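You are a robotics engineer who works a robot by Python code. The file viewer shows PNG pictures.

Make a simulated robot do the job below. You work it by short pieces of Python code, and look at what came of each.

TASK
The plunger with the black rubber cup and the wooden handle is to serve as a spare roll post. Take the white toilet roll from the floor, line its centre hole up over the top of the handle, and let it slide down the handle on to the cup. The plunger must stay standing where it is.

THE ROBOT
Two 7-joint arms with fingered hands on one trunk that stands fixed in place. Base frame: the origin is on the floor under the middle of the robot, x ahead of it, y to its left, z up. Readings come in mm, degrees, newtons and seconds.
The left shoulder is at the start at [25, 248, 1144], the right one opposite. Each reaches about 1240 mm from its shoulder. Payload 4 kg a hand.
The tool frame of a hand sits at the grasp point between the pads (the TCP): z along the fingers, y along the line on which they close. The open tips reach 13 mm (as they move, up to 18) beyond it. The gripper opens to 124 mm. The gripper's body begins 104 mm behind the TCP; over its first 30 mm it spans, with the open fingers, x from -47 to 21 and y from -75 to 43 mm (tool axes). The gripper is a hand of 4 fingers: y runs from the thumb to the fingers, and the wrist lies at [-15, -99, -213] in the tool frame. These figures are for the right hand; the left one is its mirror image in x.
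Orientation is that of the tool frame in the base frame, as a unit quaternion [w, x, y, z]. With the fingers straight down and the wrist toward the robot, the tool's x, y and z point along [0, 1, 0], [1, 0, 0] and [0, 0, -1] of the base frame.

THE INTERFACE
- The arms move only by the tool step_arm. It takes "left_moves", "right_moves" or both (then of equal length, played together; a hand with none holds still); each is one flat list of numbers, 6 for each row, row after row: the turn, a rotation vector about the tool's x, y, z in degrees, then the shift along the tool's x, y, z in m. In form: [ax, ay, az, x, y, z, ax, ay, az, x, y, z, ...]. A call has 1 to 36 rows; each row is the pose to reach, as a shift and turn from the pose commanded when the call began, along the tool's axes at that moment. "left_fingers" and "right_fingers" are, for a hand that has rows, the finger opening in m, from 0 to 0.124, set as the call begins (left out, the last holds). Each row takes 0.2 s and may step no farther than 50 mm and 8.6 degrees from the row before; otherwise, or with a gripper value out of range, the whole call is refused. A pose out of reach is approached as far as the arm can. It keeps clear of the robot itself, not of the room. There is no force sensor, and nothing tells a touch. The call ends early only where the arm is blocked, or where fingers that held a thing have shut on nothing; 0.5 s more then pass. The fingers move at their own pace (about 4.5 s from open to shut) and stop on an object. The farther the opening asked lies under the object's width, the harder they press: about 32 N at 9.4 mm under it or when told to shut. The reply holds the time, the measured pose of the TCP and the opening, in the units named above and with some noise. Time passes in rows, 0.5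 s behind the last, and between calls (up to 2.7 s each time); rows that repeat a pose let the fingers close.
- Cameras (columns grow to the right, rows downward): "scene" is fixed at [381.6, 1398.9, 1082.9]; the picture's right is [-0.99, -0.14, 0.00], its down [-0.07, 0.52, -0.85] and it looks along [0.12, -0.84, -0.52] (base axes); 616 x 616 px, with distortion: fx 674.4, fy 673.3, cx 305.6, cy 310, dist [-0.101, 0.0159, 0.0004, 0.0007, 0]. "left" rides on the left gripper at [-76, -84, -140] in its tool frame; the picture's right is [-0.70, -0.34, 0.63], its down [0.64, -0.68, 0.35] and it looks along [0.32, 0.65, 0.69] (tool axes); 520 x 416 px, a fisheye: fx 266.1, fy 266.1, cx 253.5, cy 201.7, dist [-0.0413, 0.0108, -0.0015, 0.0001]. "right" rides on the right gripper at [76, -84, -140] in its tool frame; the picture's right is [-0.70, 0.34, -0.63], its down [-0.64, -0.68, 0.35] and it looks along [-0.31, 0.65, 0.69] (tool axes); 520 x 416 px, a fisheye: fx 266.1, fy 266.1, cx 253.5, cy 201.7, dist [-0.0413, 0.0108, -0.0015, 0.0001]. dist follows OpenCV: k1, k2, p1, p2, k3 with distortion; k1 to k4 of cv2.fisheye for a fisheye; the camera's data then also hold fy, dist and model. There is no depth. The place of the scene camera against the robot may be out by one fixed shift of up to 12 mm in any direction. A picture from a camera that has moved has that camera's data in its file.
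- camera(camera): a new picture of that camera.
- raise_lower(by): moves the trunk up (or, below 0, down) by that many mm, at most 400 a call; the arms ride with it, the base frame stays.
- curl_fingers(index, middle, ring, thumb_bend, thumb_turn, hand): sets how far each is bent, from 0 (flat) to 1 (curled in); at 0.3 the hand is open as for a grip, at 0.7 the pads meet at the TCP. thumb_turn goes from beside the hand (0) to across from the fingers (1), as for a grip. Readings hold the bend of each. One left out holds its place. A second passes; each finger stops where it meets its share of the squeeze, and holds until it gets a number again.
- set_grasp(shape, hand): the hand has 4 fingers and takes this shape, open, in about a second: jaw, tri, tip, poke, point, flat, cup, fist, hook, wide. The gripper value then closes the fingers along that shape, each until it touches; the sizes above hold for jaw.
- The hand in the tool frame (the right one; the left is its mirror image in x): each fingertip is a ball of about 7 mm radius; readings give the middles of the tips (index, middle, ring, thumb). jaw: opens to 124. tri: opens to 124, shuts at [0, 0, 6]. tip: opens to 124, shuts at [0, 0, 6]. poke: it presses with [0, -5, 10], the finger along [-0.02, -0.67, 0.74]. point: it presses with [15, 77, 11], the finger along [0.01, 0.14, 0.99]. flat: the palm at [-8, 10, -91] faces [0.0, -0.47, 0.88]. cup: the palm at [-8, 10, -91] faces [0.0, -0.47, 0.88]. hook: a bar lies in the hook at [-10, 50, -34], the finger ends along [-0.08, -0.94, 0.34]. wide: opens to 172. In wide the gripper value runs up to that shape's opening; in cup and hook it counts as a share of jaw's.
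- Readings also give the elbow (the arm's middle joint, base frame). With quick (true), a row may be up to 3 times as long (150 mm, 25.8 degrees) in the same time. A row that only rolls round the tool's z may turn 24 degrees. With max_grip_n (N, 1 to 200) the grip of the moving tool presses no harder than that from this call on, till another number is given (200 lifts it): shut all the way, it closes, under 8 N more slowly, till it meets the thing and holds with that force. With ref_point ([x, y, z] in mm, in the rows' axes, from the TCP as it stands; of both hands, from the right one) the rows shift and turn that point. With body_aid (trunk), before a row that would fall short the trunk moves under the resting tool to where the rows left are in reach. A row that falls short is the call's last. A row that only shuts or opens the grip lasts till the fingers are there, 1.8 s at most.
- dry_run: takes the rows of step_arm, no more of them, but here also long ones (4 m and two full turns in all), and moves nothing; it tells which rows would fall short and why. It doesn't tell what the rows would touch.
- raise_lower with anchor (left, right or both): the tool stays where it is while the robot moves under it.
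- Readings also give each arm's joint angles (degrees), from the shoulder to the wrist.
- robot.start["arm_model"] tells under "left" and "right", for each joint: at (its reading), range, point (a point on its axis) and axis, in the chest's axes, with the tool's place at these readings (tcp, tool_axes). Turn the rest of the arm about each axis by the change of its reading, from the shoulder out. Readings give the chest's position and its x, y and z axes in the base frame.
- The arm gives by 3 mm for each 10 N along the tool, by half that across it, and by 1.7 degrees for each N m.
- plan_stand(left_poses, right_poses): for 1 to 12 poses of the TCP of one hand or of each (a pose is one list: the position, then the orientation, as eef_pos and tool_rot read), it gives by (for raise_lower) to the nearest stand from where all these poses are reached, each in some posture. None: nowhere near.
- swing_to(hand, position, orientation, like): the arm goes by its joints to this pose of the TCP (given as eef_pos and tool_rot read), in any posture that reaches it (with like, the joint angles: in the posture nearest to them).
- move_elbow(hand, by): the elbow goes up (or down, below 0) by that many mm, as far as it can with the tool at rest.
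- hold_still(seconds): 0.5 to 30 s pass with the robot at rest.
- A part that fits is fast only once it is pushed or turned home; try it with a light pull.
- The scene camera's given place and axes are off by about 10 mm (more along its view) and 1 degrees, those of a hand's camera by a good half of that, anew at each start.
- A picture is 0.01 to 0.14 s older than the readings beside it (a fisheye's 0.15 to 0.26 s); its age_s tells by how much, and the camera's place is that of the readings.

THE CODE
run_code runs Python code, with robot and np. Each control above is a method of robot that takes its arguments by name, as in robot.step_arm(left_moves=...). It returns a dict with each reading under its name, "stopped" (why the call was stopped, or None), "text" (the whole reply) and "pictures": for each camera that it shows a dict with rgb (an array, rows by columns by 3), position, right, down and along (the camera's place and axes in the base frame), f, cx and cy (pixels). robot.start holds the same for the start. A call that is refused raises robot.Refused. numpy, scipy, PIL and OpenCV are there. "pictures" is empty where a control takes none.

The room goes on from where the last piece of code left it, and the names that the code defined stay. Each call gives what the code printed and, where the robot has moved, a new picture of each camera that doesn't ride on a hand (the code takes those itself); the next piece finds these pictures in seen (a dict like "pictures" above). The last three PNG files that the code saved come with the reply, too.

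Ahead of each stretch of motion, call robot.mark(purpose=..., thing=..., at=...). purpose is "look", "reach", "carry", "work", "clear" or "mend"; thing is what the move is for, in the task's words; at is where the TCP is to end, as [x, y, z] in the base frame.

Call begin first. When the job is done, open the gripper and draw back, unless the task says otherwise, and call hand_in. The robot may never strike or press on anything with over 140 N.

Request:
begin()

```text
The code runs in /workdir/runs/start0.
clock: 0.0
left_eef_pos: [470.8, 599.5, 697.7]
left_tool_rot: [0.0, 0.707, 0.707, -0.002]
left_grip_width: 123.3
left_shape: jaw
left_bend: [0.3, 0.3, 0.3, 0.3, 0.98]
left_fingertips: [[-8.5, 69.5, 4.6], [8.4, 68.9, 4.5], [26.9, 69.8, -0.4], [0.2, -68.3, 0.7]]
left_joint angles: [-35.1, 61.1, 27.2, 121.9, 51.1, -53.6, 20.0]
left_elbow: [-101.0, 712.3, 940.3]
right_eef_pos: [633.2, 8.0, 725.5]
right_tool_rot: [0.0, 0.707, 0.707, -0.001]
right_grip_width: 123.8
right_shape: jaw
right_bend: [0.3, 0.3, 0.3, 0.3, 0.98]
right_fingertips: [[7.8, 68.8, 5.6], [-8.7, 68.5, 4.8], [-26.0, 70.5, -0.3], [-1.0, -68.8, 0.9]]
right_joint angles: [42.3, 22.6, -55.6, 115.8, 13.5, -97.1, 59.4]
right_elbow: [344.9, -421.8, 769.1]
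trunk travel left (down, up): [-303.0, 174.0]
chest position: [-11.3, 4.4, 1145.2]
chest axes: [[0.997, -0.0001, -0.0769], [-0.0002, 1.0, -0.0032], [0.0769, 0.0032, 0.997]]
at 0 s; pictures: scene
```

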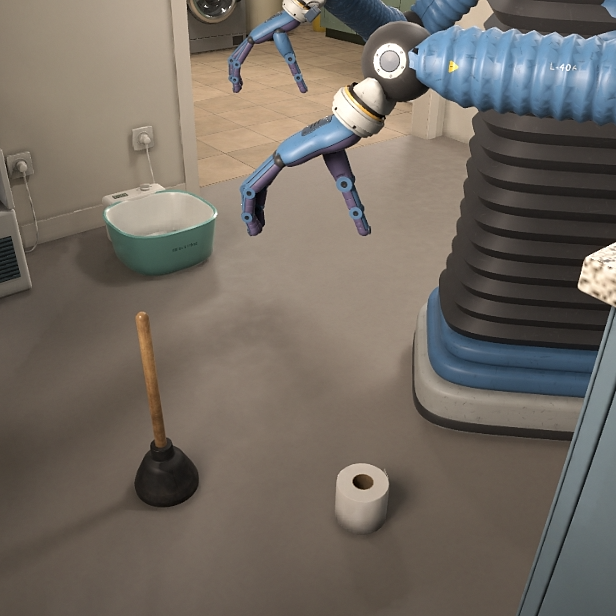

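```python
import numpy as np, cv2, json
from PIL import Image
print(robot.start.keys())
print(robot.start["arm_model"])
P={}
for c in ["scene","left","right"]:
    r=robot.camera(camera=c)
    p=r["pictures"][c]; P[c]=p
    print(c,{k:v for k,v in p.items() if k!="rgb"})
    Image.fromarray(p["rgb"]).resize((p["rgb"].shape[1]*2,p["rgb"].shape[0]*2),Image.LANCZOS).save(f"{c}0.png")
print(r["text"])
```

```text
dict_keys(['stopped', 'text', 'clock', 'left_eef_pos', 'left_tool_rot', 'left_grip_width', 'left_shape', 'left_bend', 'left_fingertips', 'left_joint angles', 'left_elbow', 'right_eef_pos', 'right_tool_rot', 'right_grip_width', 'right_shape', 'right_bend', 'right_fingertips', 'right_joint angles', 'right_elbow', 'trunk travel left (down, up)', 'chest position', 'chest axes', 'pictures', 'arm_model'])
{'left': {'at': [-35.07, 61.08, 27.24, 121.94, 51.12, -53.62, 20.0], 'range': [[-66.0, 170.0], [-23.0, 147.0], [-147.0, 147.0], [2.0, 144.0], [-164.0, 164.0], [-115.0, 115.0], [-172.0, 172.0]], 'point': [[36.8, 159.1, 2.4], [36.8, 244.4, 2.6], [-6.5, 381.1, -58.8], [-72.3, 708.3, -208.7], [85.1, 697.5, -215.8], [398.4, 607.7, -197.6], [434.8, 608.0, -238.8]], 'axis': [[0.0002, -1.0, -0.0032], [0.82, 0.002, -0.5724], [0.277, -0.8765, 0.3937], [-0.07, -0.4271, -0.9015], [-0.9598, 0.2751, -0.0558], [-0.2556, -0.9386, -0.2318], [-0.6627, -0.0045, 0.7489]], 'slides': [False, False, False, False, False, False, False], 'tcp': [513.9, 593.9, -402.5], 'tool_axes': [[-0.0006, 1.0, 0.0054], [0.9969, 0.0002, 0.0786], [0.0786, 0.0055, -0.9969]]}, 'right': {'at': [42.26, 22.56, -55.61, 115.81, 13.45, -97.09, 59.37], 'range': [[-66.0, 170.0], [-23.0, 147.0], [-147.0, 147.0], [2.0, 144.0], [-164.0, 164.0], [-115.0, 115.0], [-172.0, 172.0]], 'point': [[36.9, -166.4, 1.3], [36.9, -251.7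, 1.1], [134.1, -311.2, -105.5], [383.8, -422.2, -348.7], [459.9, -291.8, -302.4], [556.6, -13.8, -161.4], [593.1, -13.5, -202.5]], 'axis': [[0.0002, -1.0, -0.0032], [-0.7383, 0.002, -0.6744], [0.6229, -0.3813, -0.683], [0.4632, -0.5238, 0.7149], [0.2964, 0.8517, 0.4321], [0.6448, -0.5122, 0.5674], [0.6626, 0.0044, -0.749]], 'slides': [False, False, False, False, False, False, False], 'tcp': [672.1, 2.4, -366.1], 'tool_axes': [[-0.0006, 1.0, 0.0054], [0.9969, 0.0002, 0.0784], [0.0784, 0.0054, -0.9969]]}}
scene {'position': array([ 381.6, 1398.9, 1082.9]), 'right': array([-0.9902, -0.1398,  0.    ]), 'down': array([-0.0731,  0.518 , -0.8522]), 'along': array([ 0.1192, -0.8438, -0.5232]), 'f': 674.4, 'cx': 305.6, 'cy': 310.0, 'fy': 673.3, 'dist': array([-0.101 ,  0.0159,  0.0004,  0.0007,  0.    ]), 'model': 'radial', 'age_s': 0.078}
left {'position': array([386.9, 522.6, 836. ]), 'right': array([-0.3391, -0.697 , -0.6319]), 'down': array([-0.6818,  0.6449, -0.3452]), 'along': array([ 0.6481,  0.3138, -0.6939]), 'f': 266.1, 'cx': 253.5, 'cy': 201.7, 'fy': 266.1, 'dist': array([-0.0413,  0.0108, -0.0015,  0.0001]), 'model': 'fisheye', 'age_s': 0.182}
right {'position': array([547.3,  84. , 864.5]), 'right': array([ 0.3375, -0.6953,  0.6346]), 'down': array([-0.6813, -0.6457, -0.345 ]), 'along': array([ 0.6496, -0.3159, -0.6915]), 'f': 266.1, 'cx': 253.5, 'cy': 201.7, 'fy': 266.1, 'dist': array([-0.0413,  0.0108, -0.0015,  0.0001]), 'model': 'fisheye', 'age_s': 0.229}
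taken
at 0 s; pictures: scene0.png, left0.png, right0.png
```

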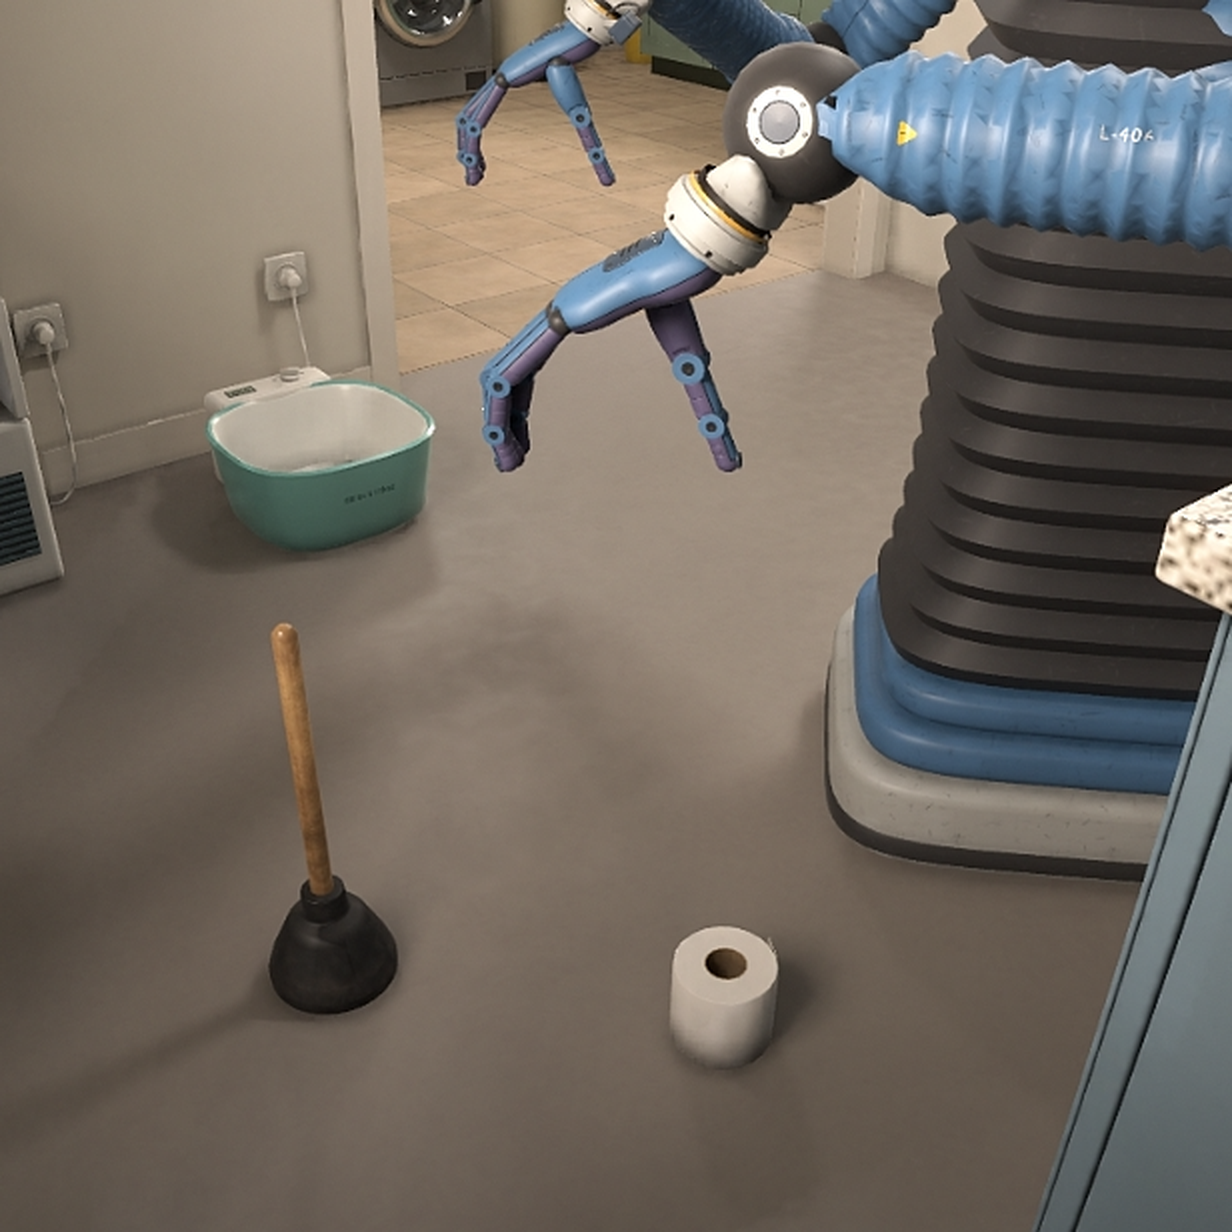

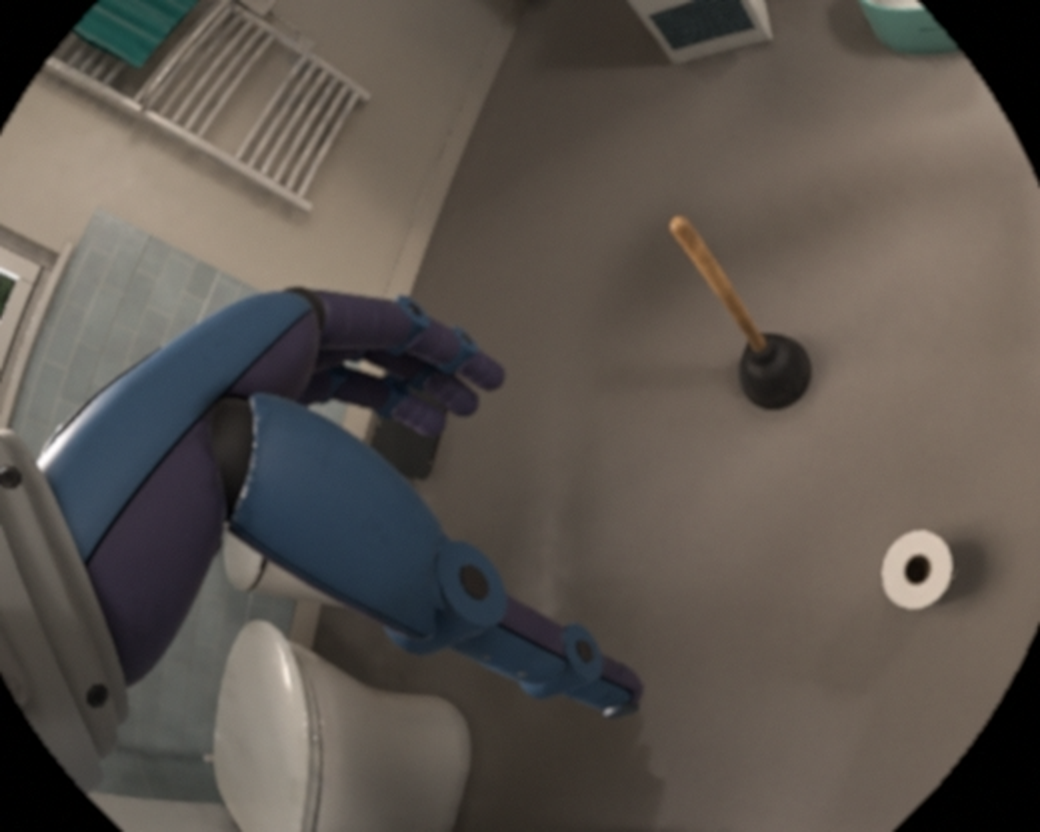

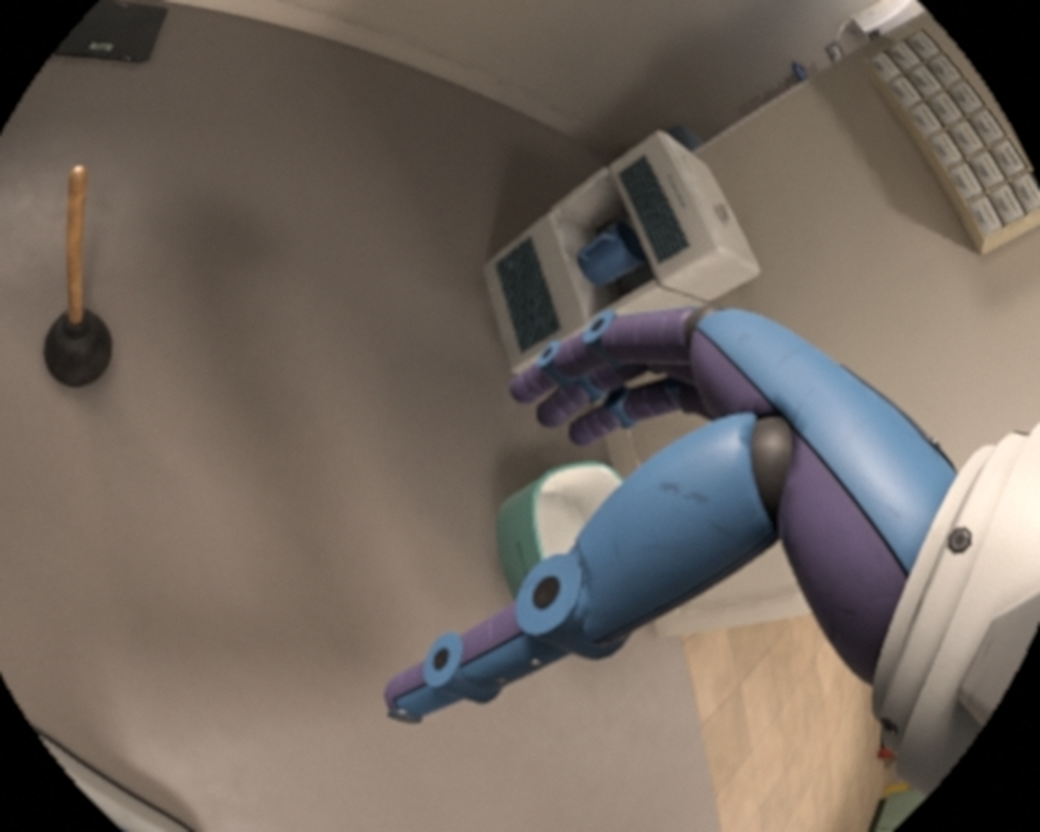

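```python
from scipy.spatial.transform import Rotation as Rot
from scipy.optimize import least_squares
def KM(p): return np.array([[p['f'],0,p['cx']],[0,p['fy'],p['cy']],[0,0,1.]])
def RM(p):
    R=np.stack([p['right'],p['down'],p['along']],1).astype(float)
    u,s,v=np.linalg.svd(R); return u@v
def ray(p,uv):
    a=np.array(uv,float).reshape(-1,1,2)
    if p['model']=='fisheye': n=cv2.fisheye.undistortPoints(a,KM(p),np.array(p['dist'],float))
    else: n=cv2.undistortPoints(a,KM(p),np.array(p['dist'],float))
    n=n.reshape(-1,2); d=np.c_[n,np.ones(len(n))]@RM(p).T
    d/=np.linalg.norm(d,axis=1)[:,None]
    return d[0] if np.ndim(uv)==1 else d
def proj(p,X):
    X=np.array(X,float); one=X.ndim==1
    c=(X.reshape(-1,3)-p['position'])@RM(p)
    if p['model']=='fisheye':
        r=np.hypot(c[:,0],c[:,1]); th=np.arctan2(r,c[:,2]); k=p['dist']
        td=th*(1+k[0]*th**2+k[1]*th**4+k[2]*th**6+k[3]*th**8)
        u=np.c_[p['f']*td*c[:,0]/r+p['cx'],p['fy']*td*c[:,1]/r+p['cy']]
    else:
        u=cv2.projectPoints(c,np.zeros(3),np.zeros(3),KM(p),np.array(p['dist'],float))[0].reshape(-1,2)
    return u[0] if one else u
def onz(p,uv,z):
    d=ray(p,uv); return p['position']+d*(z-p['position'][2])/d[2]
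def tri(obs):
    A=np.zeros((3,3));b=np.zeros(3)
    for p,uv in obs:
        d=ray(p,uv);M=np.eye(3)-np.outer(d,d);A+=M;b+=M@p['position']
    X=np.linalg.solve(A,b)
    return X,[np.round(proj(p,X)-uv,1) for p,uv in obs]
def crop(p,x0,y0,x1,y1,s,name=None,grid=10,pts=None):
    im=p['rgb'][y0:y1,x0:x1]
    im=cv2.resize(im,None,fx=s,fy=s,interpolation=cv2.INTER_CUBIC).copy()
    if grid:
        for x in range((x0//grid+1)*grid,x1,grid):
            X=int((x-x0+.5)*s); cv2.line(im,(X,0),(X,8),(255,255,0),1); cv2.putText(im,str(x),(X-12,20),0,.35,(255,255,0),1)
        for y in range((y0//grid+1)*grid,y1,grid):
            Y=int((y-y0+.5)*s); cv2.line(im,(0,Y),(8,Y),(255,255,0),1); cv2.putText(im,str(y),(10,Y+4),0,.35,(255,255,0),1)
    if pts is not None:
        for u in pts:
            cv2.circle(im,(int((u[0]-x0+.5)*s),int((u[1]-y0+.5)*s)),1,(0,255,0),-1)
    if name: Image.fromarray(im).save(name)
    return im
S,L,Rr=P['scene'],P['left'],P['right']
print('tip',tri([(S,(142,316)),(L,(339,112)),(Rr,(39,86))]))
print('neck',tri([(S,(160.5,444)),(L,(379.5,174)),(Rr,(37.5,161))]))
print('roll top',tri([(S,(362.5,481.5)),(L,(458.5,284.5))]))
crop(S,322,450,402,545,10,'a.png');crop(S,120,300,220,520,5,'b.png');crop(L,425,250,495,320,10,'c.png')
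```

```text
tip (array([802.73233084, 428.74857553, 427.60970856]), [array([7.9, 7.9]), array([-0.8, -4.6]), array([ 2.7, -5.2])])
neck (array([798.88367087, 425.86498675, 117.42751557]), [array([10.5,  5.8]), array([-0.3, -3.6]), array([ 2.2, -5.1])])
roll top (array([394.19344028, 451.48941886, 111.00245656]), [array([4.5, 0.3]), array([-1.8, -2.6])])
at 0 s; pictures: a.png, b.png, c.png
```

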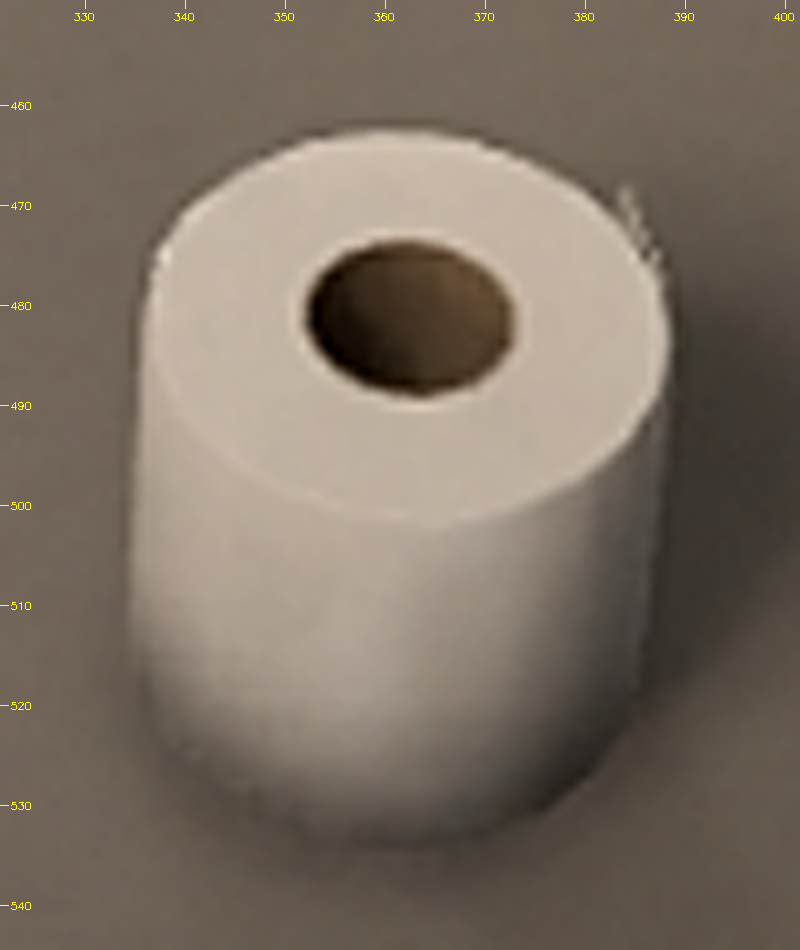

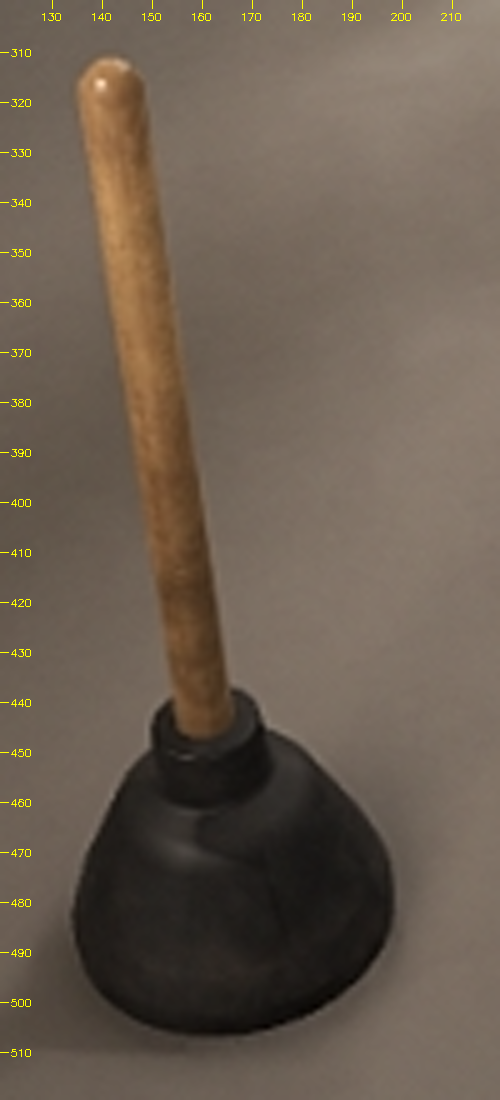

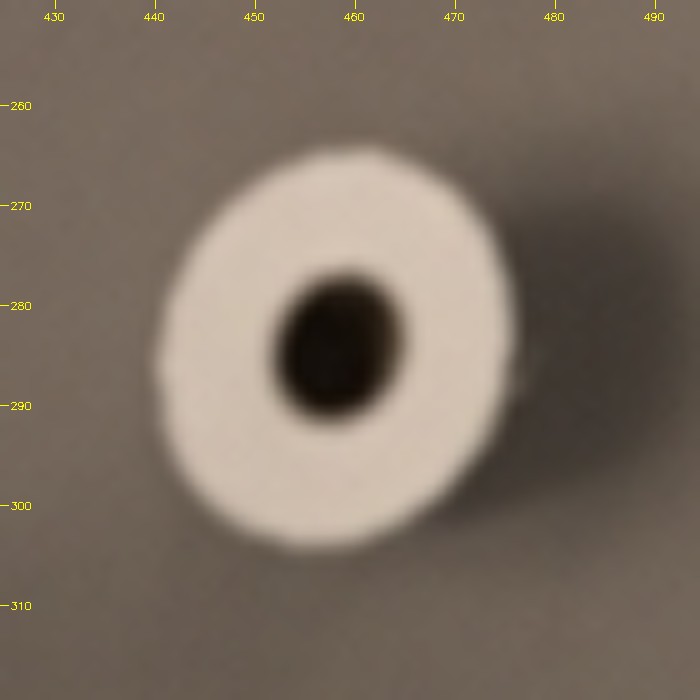

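```python
def avgpic(c,n=4):
    ps=[robot.camera(camera=c)["pictures"][c] for _ in range(n)]
    p=dict(ps[0]); p['rgb']=np.mean([q['rgb'] for q in ps],0).round().astype(np.uint8)
    for k in ['position','right','down','along']: p[k]=np.mean([q[k] for q in ps],0)
    return p
S0,L0,R0=avgpic('scene'),avgpic('left'),avgpic('right')
print(L0['position'],L0['along'],R0['position'],R0['along'])
def q2R(q): return Rot.from_quat([q[1],q[2],q[3],q[0]]).as_matrix()
def R2q(R):
    q=Rot.from_matrix(R).as_quat(); return [float(q[3]),float(q[0]),float(q[1]),float(q[2])]
st=robot.start
def tipsW(r,h): return np.array(r[h+'_eef_pos'])+np.array(r[h+'_fingertips'])@q2R(r[h+'_tool_rot']).T
tl,tr=tipsW(st,'left'),tipsW(st,'right')
print(proj(S0,tl),proj(S0,tr),proj(L0,tl),proj(R0,tr))
crop(S0,225,70,405,250,6,'a.png',pts=proj(S0,tl))
crop(S0,215,0,335,105,9,'b.png',pts=proj(S0,tr))
crop(L0,160,135,340,375,5,'c.png',pts=proj(L0,tl))
for uv in [(413,395),(425,420),(455,431),(570,439),(414,340)]: print(uv,onz(S0,uv,0))
```

```text
[386.9 522.6 836. ] [ 0.6481  0.3138 -0.6939] [547.3  84.  864.5] [ 0.6496 -0.3159 -0.6915]
[[272.74320031 237.33195054]
 [270.86955042 242.75868032]
 [267.45271063 245.52428222]
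 [375.3605105  243.5916008 ]] [[246.42182749 104.49354131]
 [248.23110185 102.12989468]
 [248.94936788  97.68221691]
 [312.21864465 103.24729815]] [[242.3125762  188.31392472]
 [228.88896232 201.93154139]
 [210.60333429 213.0606065 ]
 [303.75952266 354.10736401]] [[262.82578679 188.03560196]
 [276.55921778 200.70423329]
 [294.39084554 209.93845838]
 [202.35154514 351.7648861 ]]
(413, 395) [298.62497156  25.41473582   0.        ]
(425, 420) [268.80998347 119.28244757   0.        ]
(455, 431) [197.65418642 150.21452119   0.        ]
(570, 439) [-74.68125474 144.68638777   0.        ]
(414, 340) [ 297.40313787 -228.08185299    0.        ]
at 0 s; pictures: a.png, b.png, c.png
```

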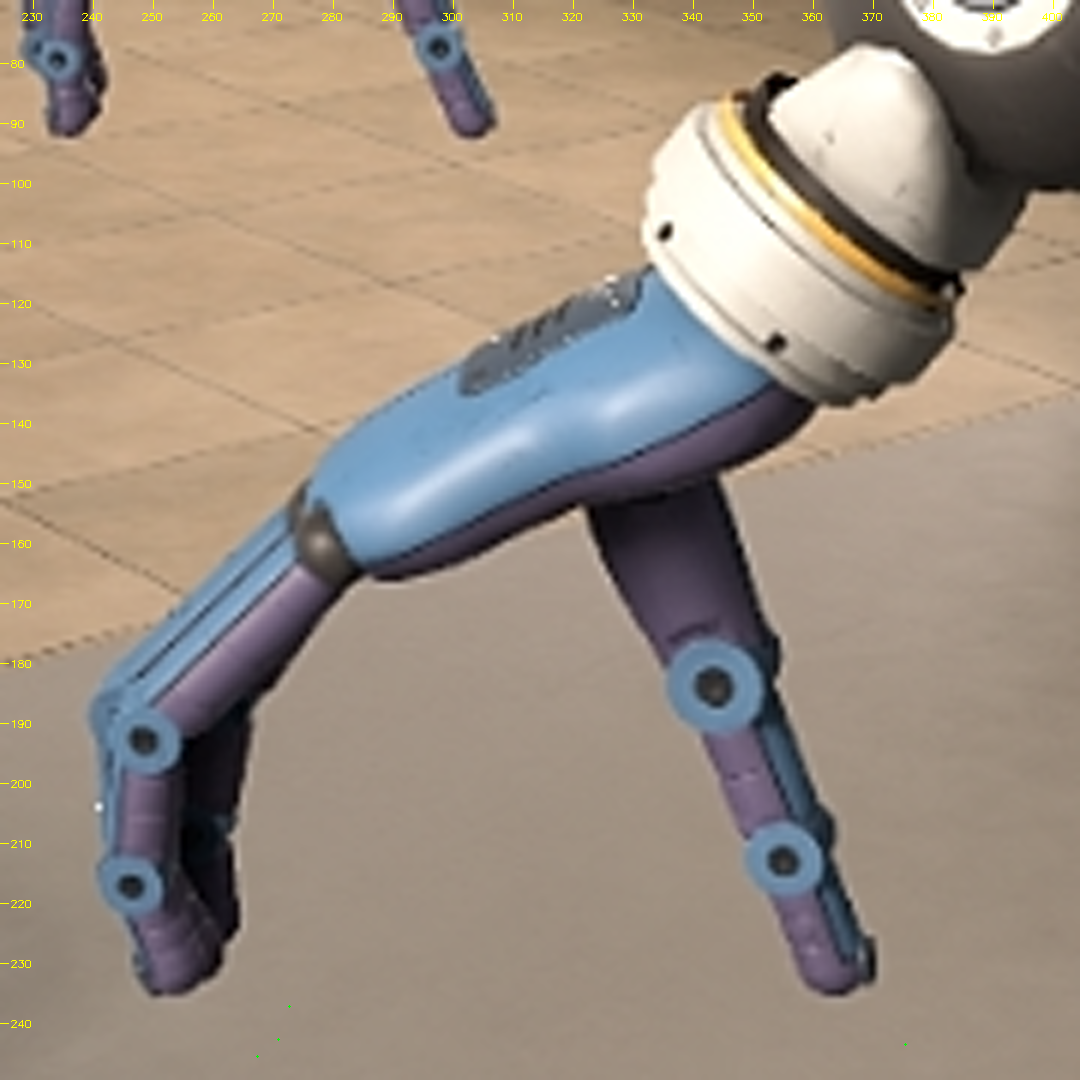

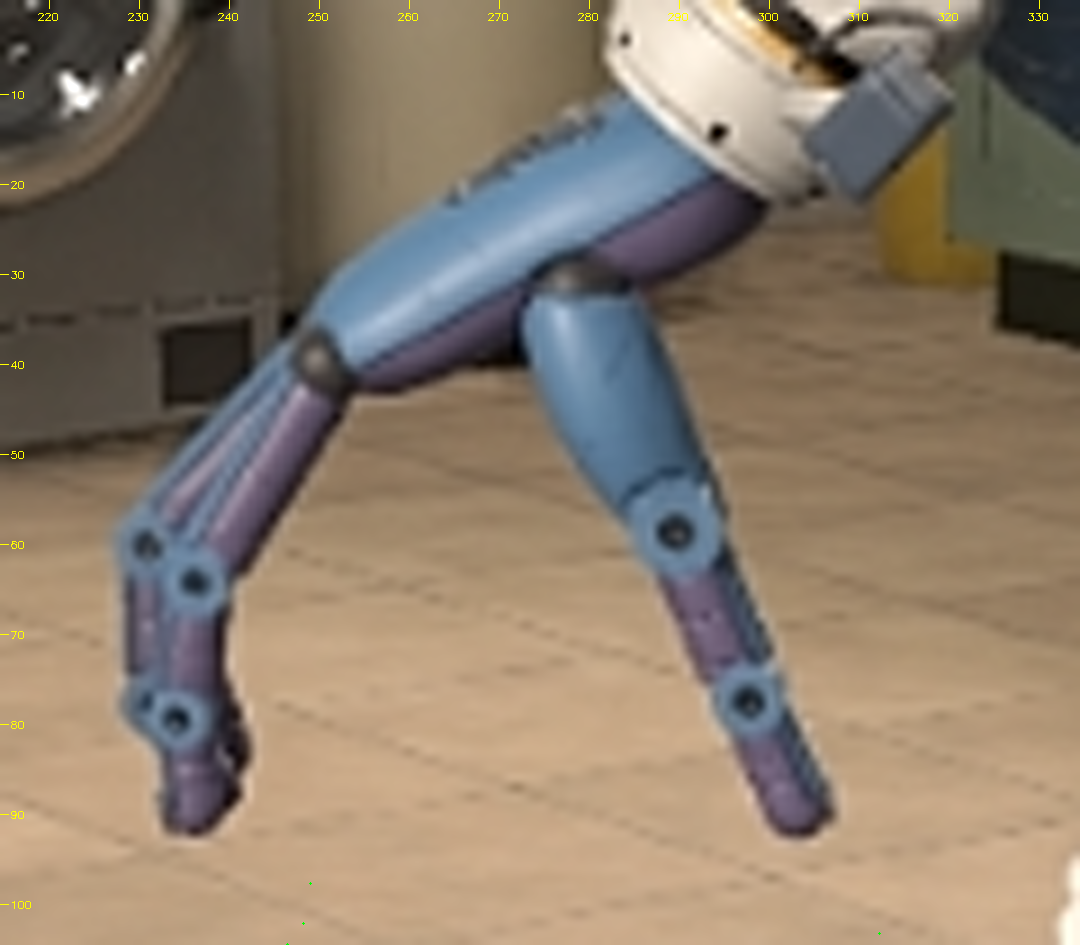

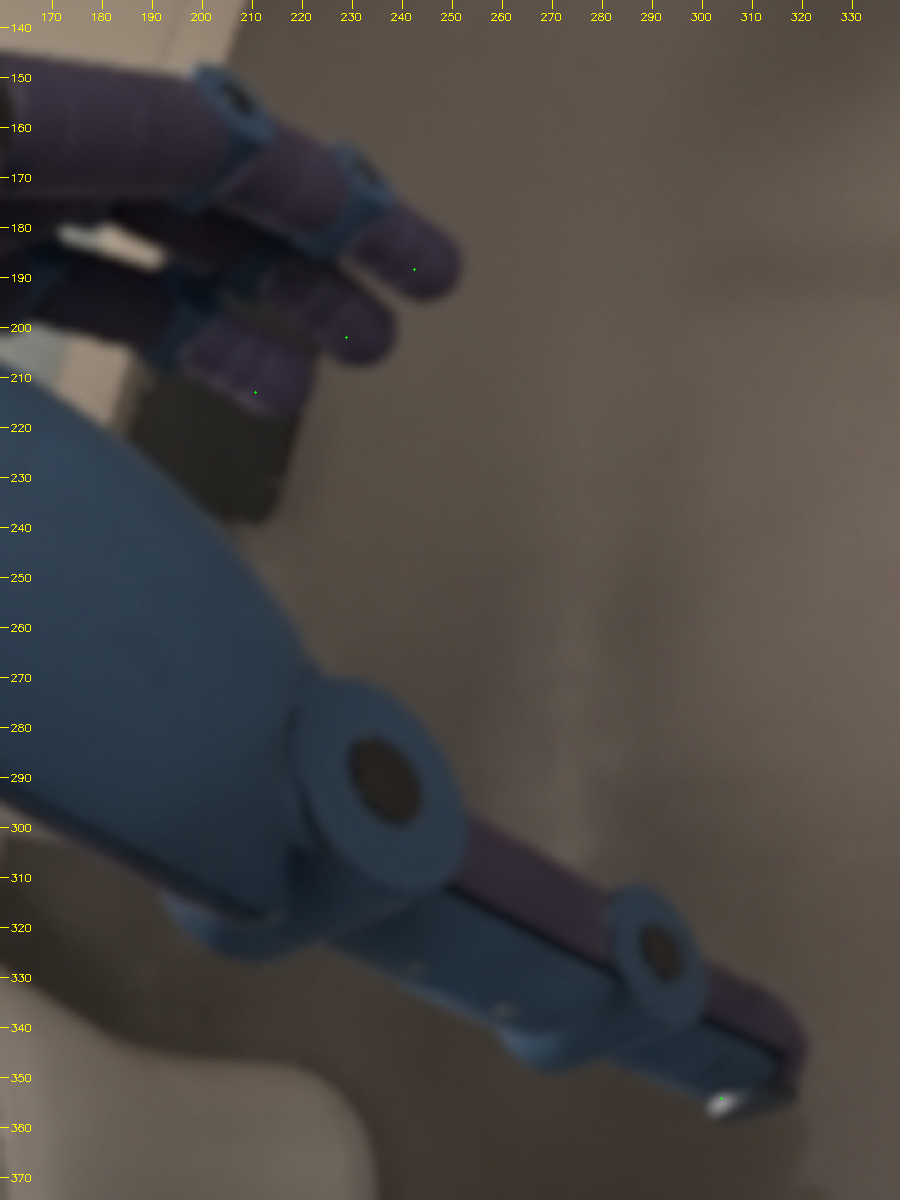

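```python
crop(L0,325,98,415,212,9,'a.png')
crop(R0,5,75,85,200,8,'b.png')
crop(R0,180,150,320,370,5,'c.png',pts=proj(R0,tr))
```

```text
at 0 s; pictures: a.png, b.png, c.png
```

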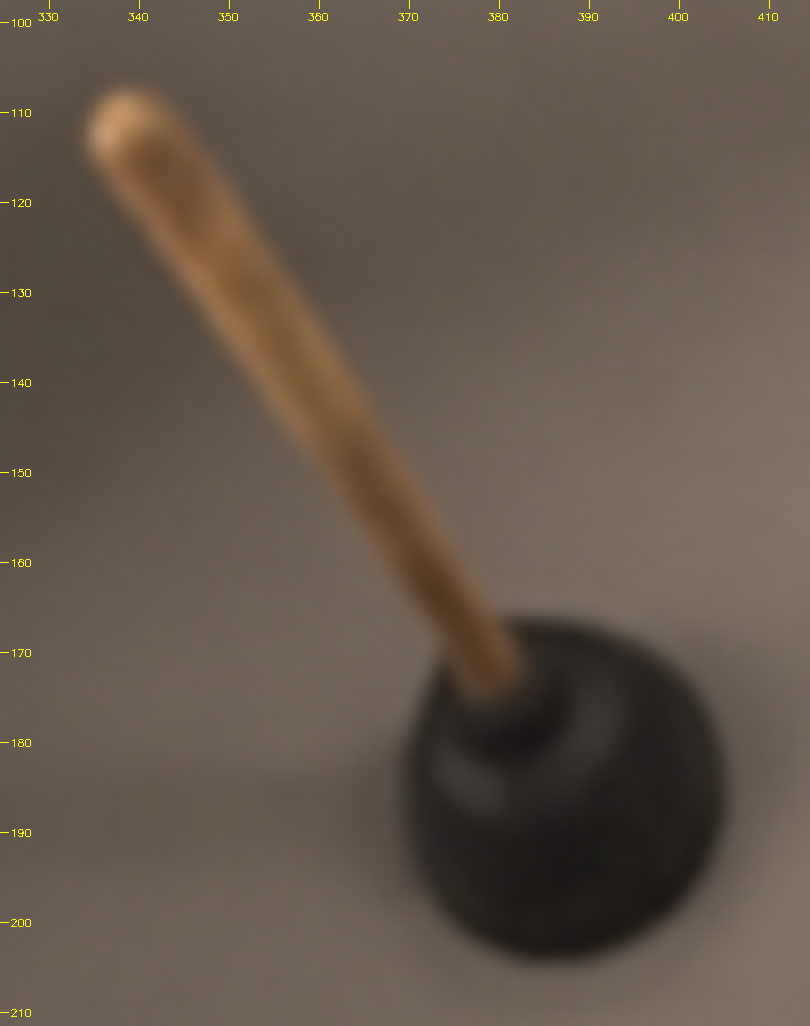

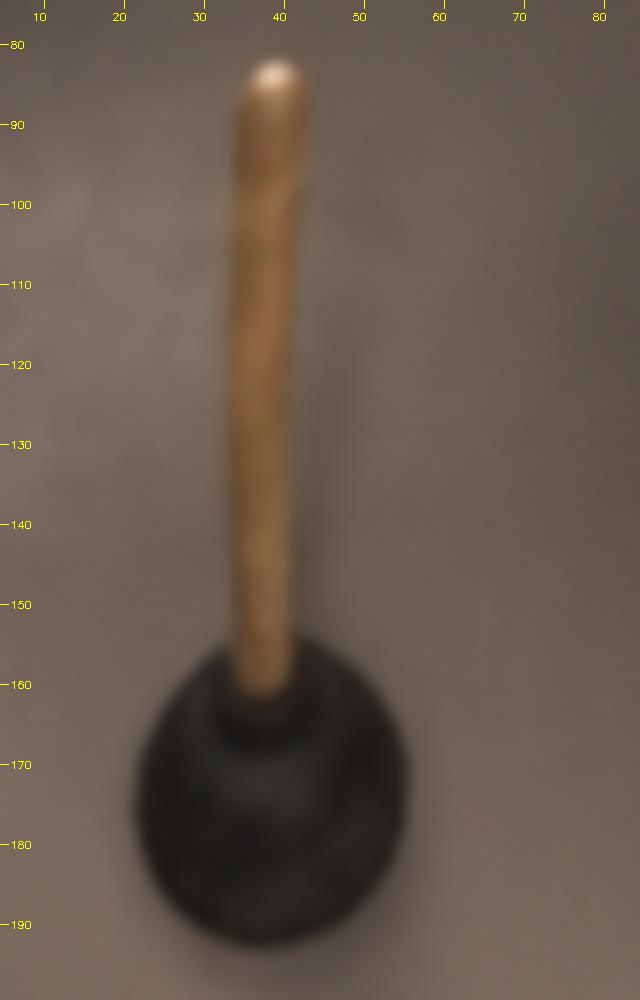

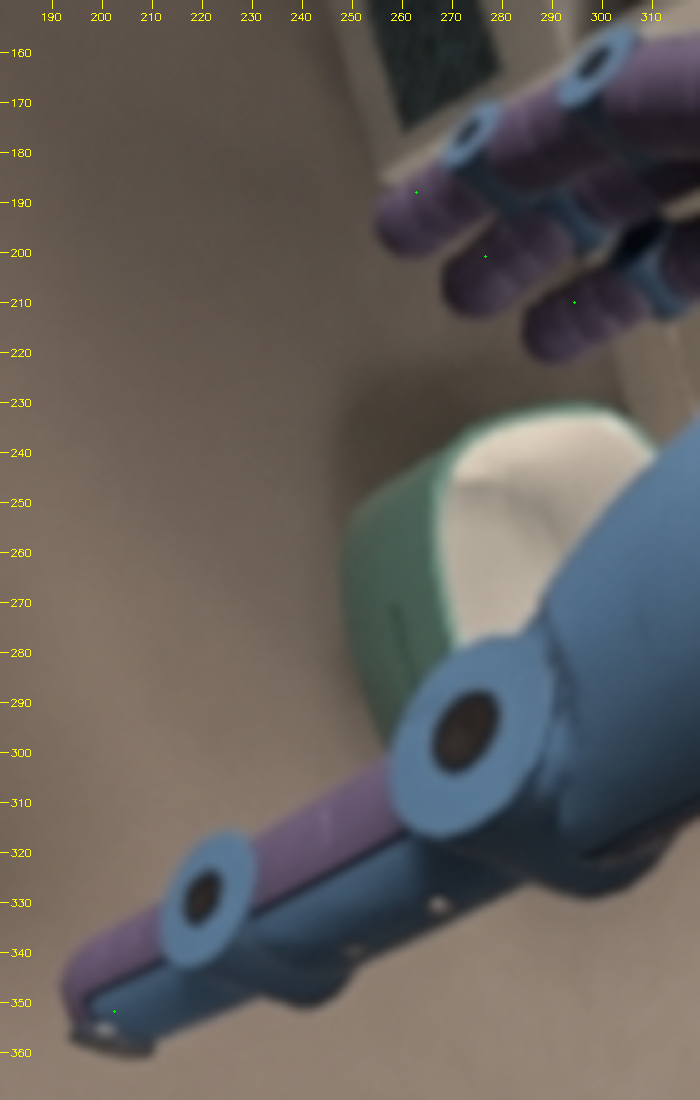

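```python
def corr(p,c):
    q=dict(p); R=RM(p); q['position']=p['position']+R@c[:3]
    R2=R@Rot.from_rotvec(np.radians(c[3:6])).as_matrix()
    q['right'],q['down'],q['along']=R2.T; return q
names=['px','py','ztip','zneck','rcup','rx','ry','rh','rr','rhole']
g0=np.array([800,427,420,115,65,394,451,100,52,20.])
CI={'scene':0,'left':6,'right':12}
OBS=[]  # (cam,pic,kind,fn,uv,sigma)
fx=lambda X:(lambda g:np.array(X))
TIP=lambda g:np.array([g['px'],g['py'],g['ztip']])
NECK=lambda g:np.array([g['px'],g['py'],g['zneck']])
CUP=lambda g:(np.array([g['px'],g['py'],4]),g['rcup'])
RT=lambda g:(np.array([g['rx'],g['ry'],g['rh']]),g['rr'])
RH=lambda g:(np.array([g['rx'],g['ry'],g['rh']]),g['rhole'])
RB=lambda g:(np.array([g['rx'],g['ry'],0]),g['rr'])
OBS+=[('scene',S0,'p',fx(tl[3]),(363.7,229.7),1),('scene',S0,'p',fx(tl[2]),(253.3,230),1),
('scene',S0,'p',fx(tr[3]),(303,88.3),1),('scene',S0,'p',fx(tr[0]),(235.8,88.7),1),
('left',L0,'p',fx(tl[0]),(244.5,187),1.5),('left',L0,'p',fx(tl[1]),(231.5,200.5),1.5),('left',L0,'p',fx(tl[2]),(215,211),2),('left',L0,'p',fx(tl[3]),(309,345),4),
('right',R0,'p',fx(tr[0]),(262,193.5),1.5),('right',R0,'p',fx(tr[1]),(275,206),1.5),('right',R0,'p',fx(tr[2]),(291,215),1.5),('right',R0,'p',fx(tr[3]),(203,348),4),
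('scene',S0,'p',TIP,(141.7,317.7),.6),('scene',S0,'p',NECK,(160.8,443.5),.7),
('left',L0,'p',TIP,(339.2,112.5),.8),('left',L0,'p',NECK,(379,171.8),1),
('right',R0,'p',TIP,(38.8,87.5),.8),('right',R0,'p',NECK,(37.3,158),1),
('scene',S0,'c',CUP,[(134,484),(138,496),(150,504.5),(163,506.6),(180,502.5),(193,492.5),(198.3,479)],1),
('left',L0,'c',CUP,[(369.3,187),(372,197),(378,202.7),(386,204.6),(397,201),(403.5,193),(405.3,185),(402,174)],1),
('right',R0,'c',CUP,[(21.2,175),(24,185),(30,191),(37,193),(47,190),(53.5,181.5),(55.6,172)],1),
('scene',S0,'c',RT,[(335.8,481),(340,470.5),(350,464.3),(361,462.5),(375,465.5),(384,472.5),(388.5,483),(381,496.3),(364,502),(345,496)],.7),
('scene',S0,'c',RH,[(352,481),(362,473.5),(373.1,481.5),(363.3,489.1)],.5),
('scene',S0,'c',RB,[(341,527),(350,532.3),(361,534.3),(375,530.8),(383,523)],1),
('left',L0,'c',RT,[(440.1,286),(444,274),(459.5,264),(471,269.5),(476,282.5),(470,298),(456.5,304.4),(445,299)],.7),
('left',L0,'c',RH,[(451.5,285),(459,276.5),(465,283.5),(457.5,291.9)],.7)]
def resid(x,verbose=False):
    g=dict(zip(names,x[18:])); out=[]
    for cam,p,kind,fn,uv,sg in OBS:
        q=corr(p,x[CI[cam]:CI[cam]+6])
        if kind=='p': e=proj(q,fn(g))-uv
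        elif kind=='c':
            C,r=fn(g); d=ray(q,uv); X=q['position']+d*((C[2]-q['position'][2])/d[:,2])[:,None]
            v=X-C; v/=np.linalg.norm(v,axis=1)[:,None]
            Y=C+v*r; a=proj(q,Y); t=proj(q,Y+np.cross([0,0,1],v)*.1)-a; t/=np.linalg.norm(t,axis=1)[:,None]
            w=a-np.array(uv); e=w[:,0]*t[:,1]-w[:,1]*t[:,0]
        elif kind=='l':  # points on the image of a vertical axis
            C=fn(g); d=ray(q,uv); n=np.cross(C-q['position'],[0,0,1]); n/=np.linalg.norm(n); e=d@n*q['f']
        if verbose: print(cam,kind,np.round(e,1))
        out+=list(e/sg)
    pri=np.array([9,9,12,.8,.8,.8]+[3.5,3.5,4.5,.5,.5,.5]*2)
    return np.r_[out,x[:18]/pri]
def fit(x0,verbose=True):
    s=least_squares(resid,x0); sd=np.sqrt(np.diag(np.linalg.inv(s.jac.T@s.jac)))
    if verbose: resid(s.x,True)
    print(np.round(s.x[:18].reshape(3,6),2)); print({n:(round(v,1),round(e,1)) for n,v,e in zip(names,s.x[18:].tolist(),sd[18:].tolist())})
    return s.x
X=fit(np.r_[np.zeros(18),g0])
Sc=corr(S0,X[:6])
for uv in [(413,395),(425,420),(455,431),(570,439)]: print(uv,onz(Sc,uv,0))
for z in (800,850,900): print(z,onz(Sc,(584,258),z),onz(Sc,(615,243),z),onz(Sc,(615,272),z))
# hand outline in the tool frame
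Rl=q2R(st['left_tool_rot']);pl=np.array(st['left_eef_pos'])
for nm,uv,xx in [('th mcp',(343.7,183.8),10),('th ip',(355.2,213),8),('th base inner',(322,155),0),('ring mcp',(278,160),35),('ring pip',(248.5,192.8),38),('ring dip',(246.5,217),35)]:
    o=(Sc['position']-pl)@Rl; d=ray(Sc,uv)@Rl; print(nm,np.round(o+d*(xx-o[0])/d[0]))
```

```text
scene p [ 0.  -0.5]
scene p [0.4 0.6]
scene p [-0.2  0. ]
scene p [0.3 0.5]
left p [ 0.2 -0.5]
left p [ 0.1 -0.3]
left p [-1.3  0.4]
left p [-1.2  2.9]
right p [-0.5  0. ]
right p [-0.3 -0.2]
right p [ 1.  -0.3]
right p [-0.   2.3]
scene p [-0.1 -0. ]
scene p [-0.3  0.1]
left p [ 0.7 -0.1]
left p [-0.1  0. ]
right p [-0.9 -0.3]
right p [ 0.1 -0.2]
scene c [ 0.5 -0.2  0.1  0.4  0.2 -0.1 -0. ]
left c [-0.2 -0.3 -0.1  0.   0.1  0.  -0.   0.3]
right c [ 0.2 -0.2 -0.   0.1 -0.1 -0.8 -0.5]
scene c [-0.  -0.2 -0.3 -0.2 -0.1 -0.5 -0.4 -0.5  0.3  0. ]
scene c [-0.2  0.2  0.3 -0.1]
scene c [ 0.1  0.1  0.1 -0.1 -0.3]
left c [ 0.5  0.2  0.5 -0.1  0.4  0.5  0.3 -0. ]
left c [-0.2 -0.  -0.2 -0.2]
[[ 9.48  4.85 15.17 -0.82  0.5  -0.25]
 [-1.02  1.3  -3.52 -0.12 -0.26  0.82]
 [ 0.34 -1.92 -7.77  0.59  0.14 -0.22]]
{'px': (791.8, 1.9), 'py': (436.5, 2.4), 'ztip': (419.4, 1.4), 'zneck': (114.7, 2.3), 'rcup': (67.3, 0.9), 'rx': (380.7, 1.8), 'ry': (459.8, 2.6), 'rh': (94.0, 1.7), 'rr': (51.5, 0.5), 'rhole': (20.3, 0.5)}
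(413, 395) [275.271019    64.44563883   0.        ]
(425, 420) [246.54544394 154.25836854   0.        ]
(455, 431) [177.13216562 183.53093354   0.        ]
(570, 439) [-89.80302701 176.51840691   0.        ]
800 [198.85350687 842.81912158 800.        ] [162.70101985 806.97600478 800.        ] [177.207198   864.85208156 800.        ]
850 [231.12621645 943.33650059 850.        ] [201.64810845 914.11064768 850.        ] [213.47619336 961.30179226 850.        ]
900 [ 263.39892603 1043.8538796   900.        ] [ 240.59519705 1021.24529058  900.        ] [ 249.74518872 1057.75150295  900.        ]
th mcp [ 10. -41. -64.]
th ip [  8. -57. -25.]
th base inner [  0. -13. -95.]
ring mcp [ 35.  36. -99.]
ring pip [ 38.  72. -56.]
ring dip [ 35.  77. -23.]
at 0 s; pictures: none, as the robot has not moved
```

```python
def Rtool(psi,t,beta=18):
    psi,t=np.radians([psi,t])
    z=np.array([np.cos(psi)*np.cos(t),np.sin(psi)*np.cos(t),-np.sin(t)]);y=np.array([-np.sin(psi),np.cos(psi),0])
    return np.stack([np.cross(y,z),y,z],1)@Rot.from_euler('x',-beta,degrees=True).as_matrix()
cT=np.array([0,7,-11.])
def pose(C,R): return (np.array(C,float)-R@cT,R)
def plist(ps): return [[float(v) for v in p]+R2q(R) for p,R in ps]
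def rows(p0,R0_,ps):
    out=[]
    for p,R in ps: out+=list(np.degrees(Rot.from_matrix(R0_.T@R).as_rotvec()))+list(R0_.T@(p-p0)/1000)
    return [float(v) for v in out]
for psi in (-30,-45,-60):
    R=Rtool(psi,28)
    ps=[pose([381,460,56],R),pose([792,436,530],R),pose([792,436,200],R)]
    print(psi,'wrist',np.round(ps[0][0]+R@[15,-99,-213]),'turn',np.degrees(Rot.from_matrix(Rl.T@R).magnitude()))
    print(robot.plan_stand(left_poses=plist(ps))['text'])
    print(robot.plan_stand(left_poses=plist(ps[:2]))['text'])
    d=robot.dry_run(left_moves=rows(pl,Rl,ps)); print(d)
```

```text
-30 wrist [171. 393. 118.] turn 92.27860463098877
by: -300.0
by: -300.0
{'stopped': None, 'text': 'left hand would fall short: row 1, 2, 3 (row 1: the arm is stretched; short by 40.0 mm and 6.0 degrees; the last pose is in reach with the trunk moved by -150.0 mm; with body_aid the robot looks for a place from which the rows are in reach)\nleft fingertips at the last pose, as now bent (base frame): [[826.0, 491.0, 211.0], [819.0, 495.0, 196.0], [808.0, 501.0, 184.0], [786.0, 361.0, 186.0]]', 'left hand would fall short': 'row 1, 2, 3 (row 1: the arm is stretched; short by 40.0 mm and 6.0 degrees; the last pose is in reach with the trunk moved by -150.0 mm; with body_aid the robot looks for a place from which the rows are in reach)', 'left fingertips at the last pose, as now bent (base frame)': [[826.0, 491.0, 211.0], [819.0, 495.0, 196.0], [808.0, 501.0, 184.0], [786.0, 361.0, 186.0]], 'pictures': {}}
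-45 wrist [161. 449. 118.] turn 82.5630549075159
by: -300.0
by: -300.0
{'stopped': None, 'text': 'left hand would fall short: row 1, 2, 3 (row 1: the arm is stretched; short by 47.0 mm and 6.0 degrees; the last pose is in reach with the trunk moved by -150.0 mm; with body_aid the robot looks for a place from which the rows are in reach)\nleft fingertips at the last pose, as now bent (base frame): [[839.0, 481.0, 211.0], [834.0, 486.0, 196.0], [824.0, 495.0, 184.0], [767.0, 365.0, 186.0]]', 'left hand would fall short': 'row 1, 2, 3 (row 1: the arm is stretched; short by 47.0 mm and 6.0 degrees; the last pose is in reach with the trunk moved by -150.0 mm; with body_aid the robot looks for a place from which the rows are in reach)', 'left fingertips at the last pose, as now bent (base frame)': [[839.0, 481.0, 211.0], [834.0, 486.0, 196.0], [824.0, 495.0, 184.0], [767.0, 365.0, 186.0]], 'pictures': {}}
-60 wrist [166. 506. 118.] turn 74.27510817509705
by: -300.0
by: -300.0
{'stopped': None, 'text': 'left hand would fall short: row 1, 2, 3 (row 1: the arm is stretched; short by 60.0 mm and 6.0 degrees; the last pose is in reach with the trunk moved by -150.0 mm; with body_aid the robot looks for a place from which the rows are in reach)\nleft fingertips at the last pose, as now bent (base frame): [[849.0, 467.0, 211.0], [845.0, 474.0, 196.0], [839.0, 485.0, 184.0], [750.0, 375.0, 186.0]]', 'left hand would fall short': 'row 1, 2, 3 (row 1: the arm is stretched; short by 60.0 mm and 6.0 degrees; the last pose is in reach with the trunk moved by -150.0 mm; with body_aid the robot looks for a place from which the rows are in reach)', 'left fingertips at the last pose, as now bent (base frame)': [[849.0, 467.0, 211.0], [845.0, 474.0, 196.0], [839.0, 485.0, 184.0], [750.0, 375.0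, 186.0]], 'pictures': {}}
at 0 s; pictures: scene
```

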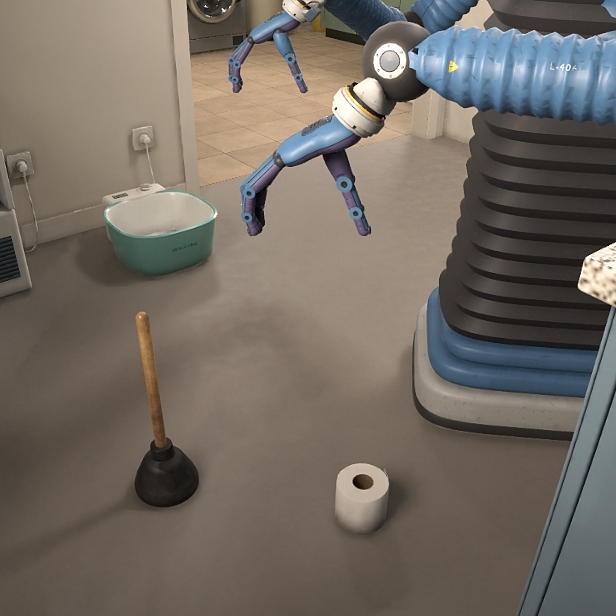

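```python
crop(S0,556,225,616,330,9,'a.png')
crop(S0,490,300,616,616,3,'b.png',grid=20)
crop(S0,400,0,616,250,4,'c.png',grid=20)
a,b=onz(Sc,(30,245),0),onz(Sc,(100,226),0);print(a,b,np.degrees(np.arctan2(*(b-a)[1::-1])))
a,b=onz(Sc,(200,187),0),onz(Sc,(412,135),0);print(a,b,np.degrees(np.arctan2(*(b-a)[1::-1])))
print(onz(Sc,(518,615),0), proj(Sc,st['left_elbow']))
```

```text
[1619.29153141 -571.654998      0.        ] [1429.33900578 -755.12166652    0.        ] -135.99506099880864
[ 1160.34864592 -1178.03610719     0.        ] [  279.33371366 -2033.02011638     0.        ] -135.85907325531295
[ 86.11321697 655.02772272   0.        ] [897.15566571  89.39958841]
at 0 s; pictures: a.png, b.png, c.png
```

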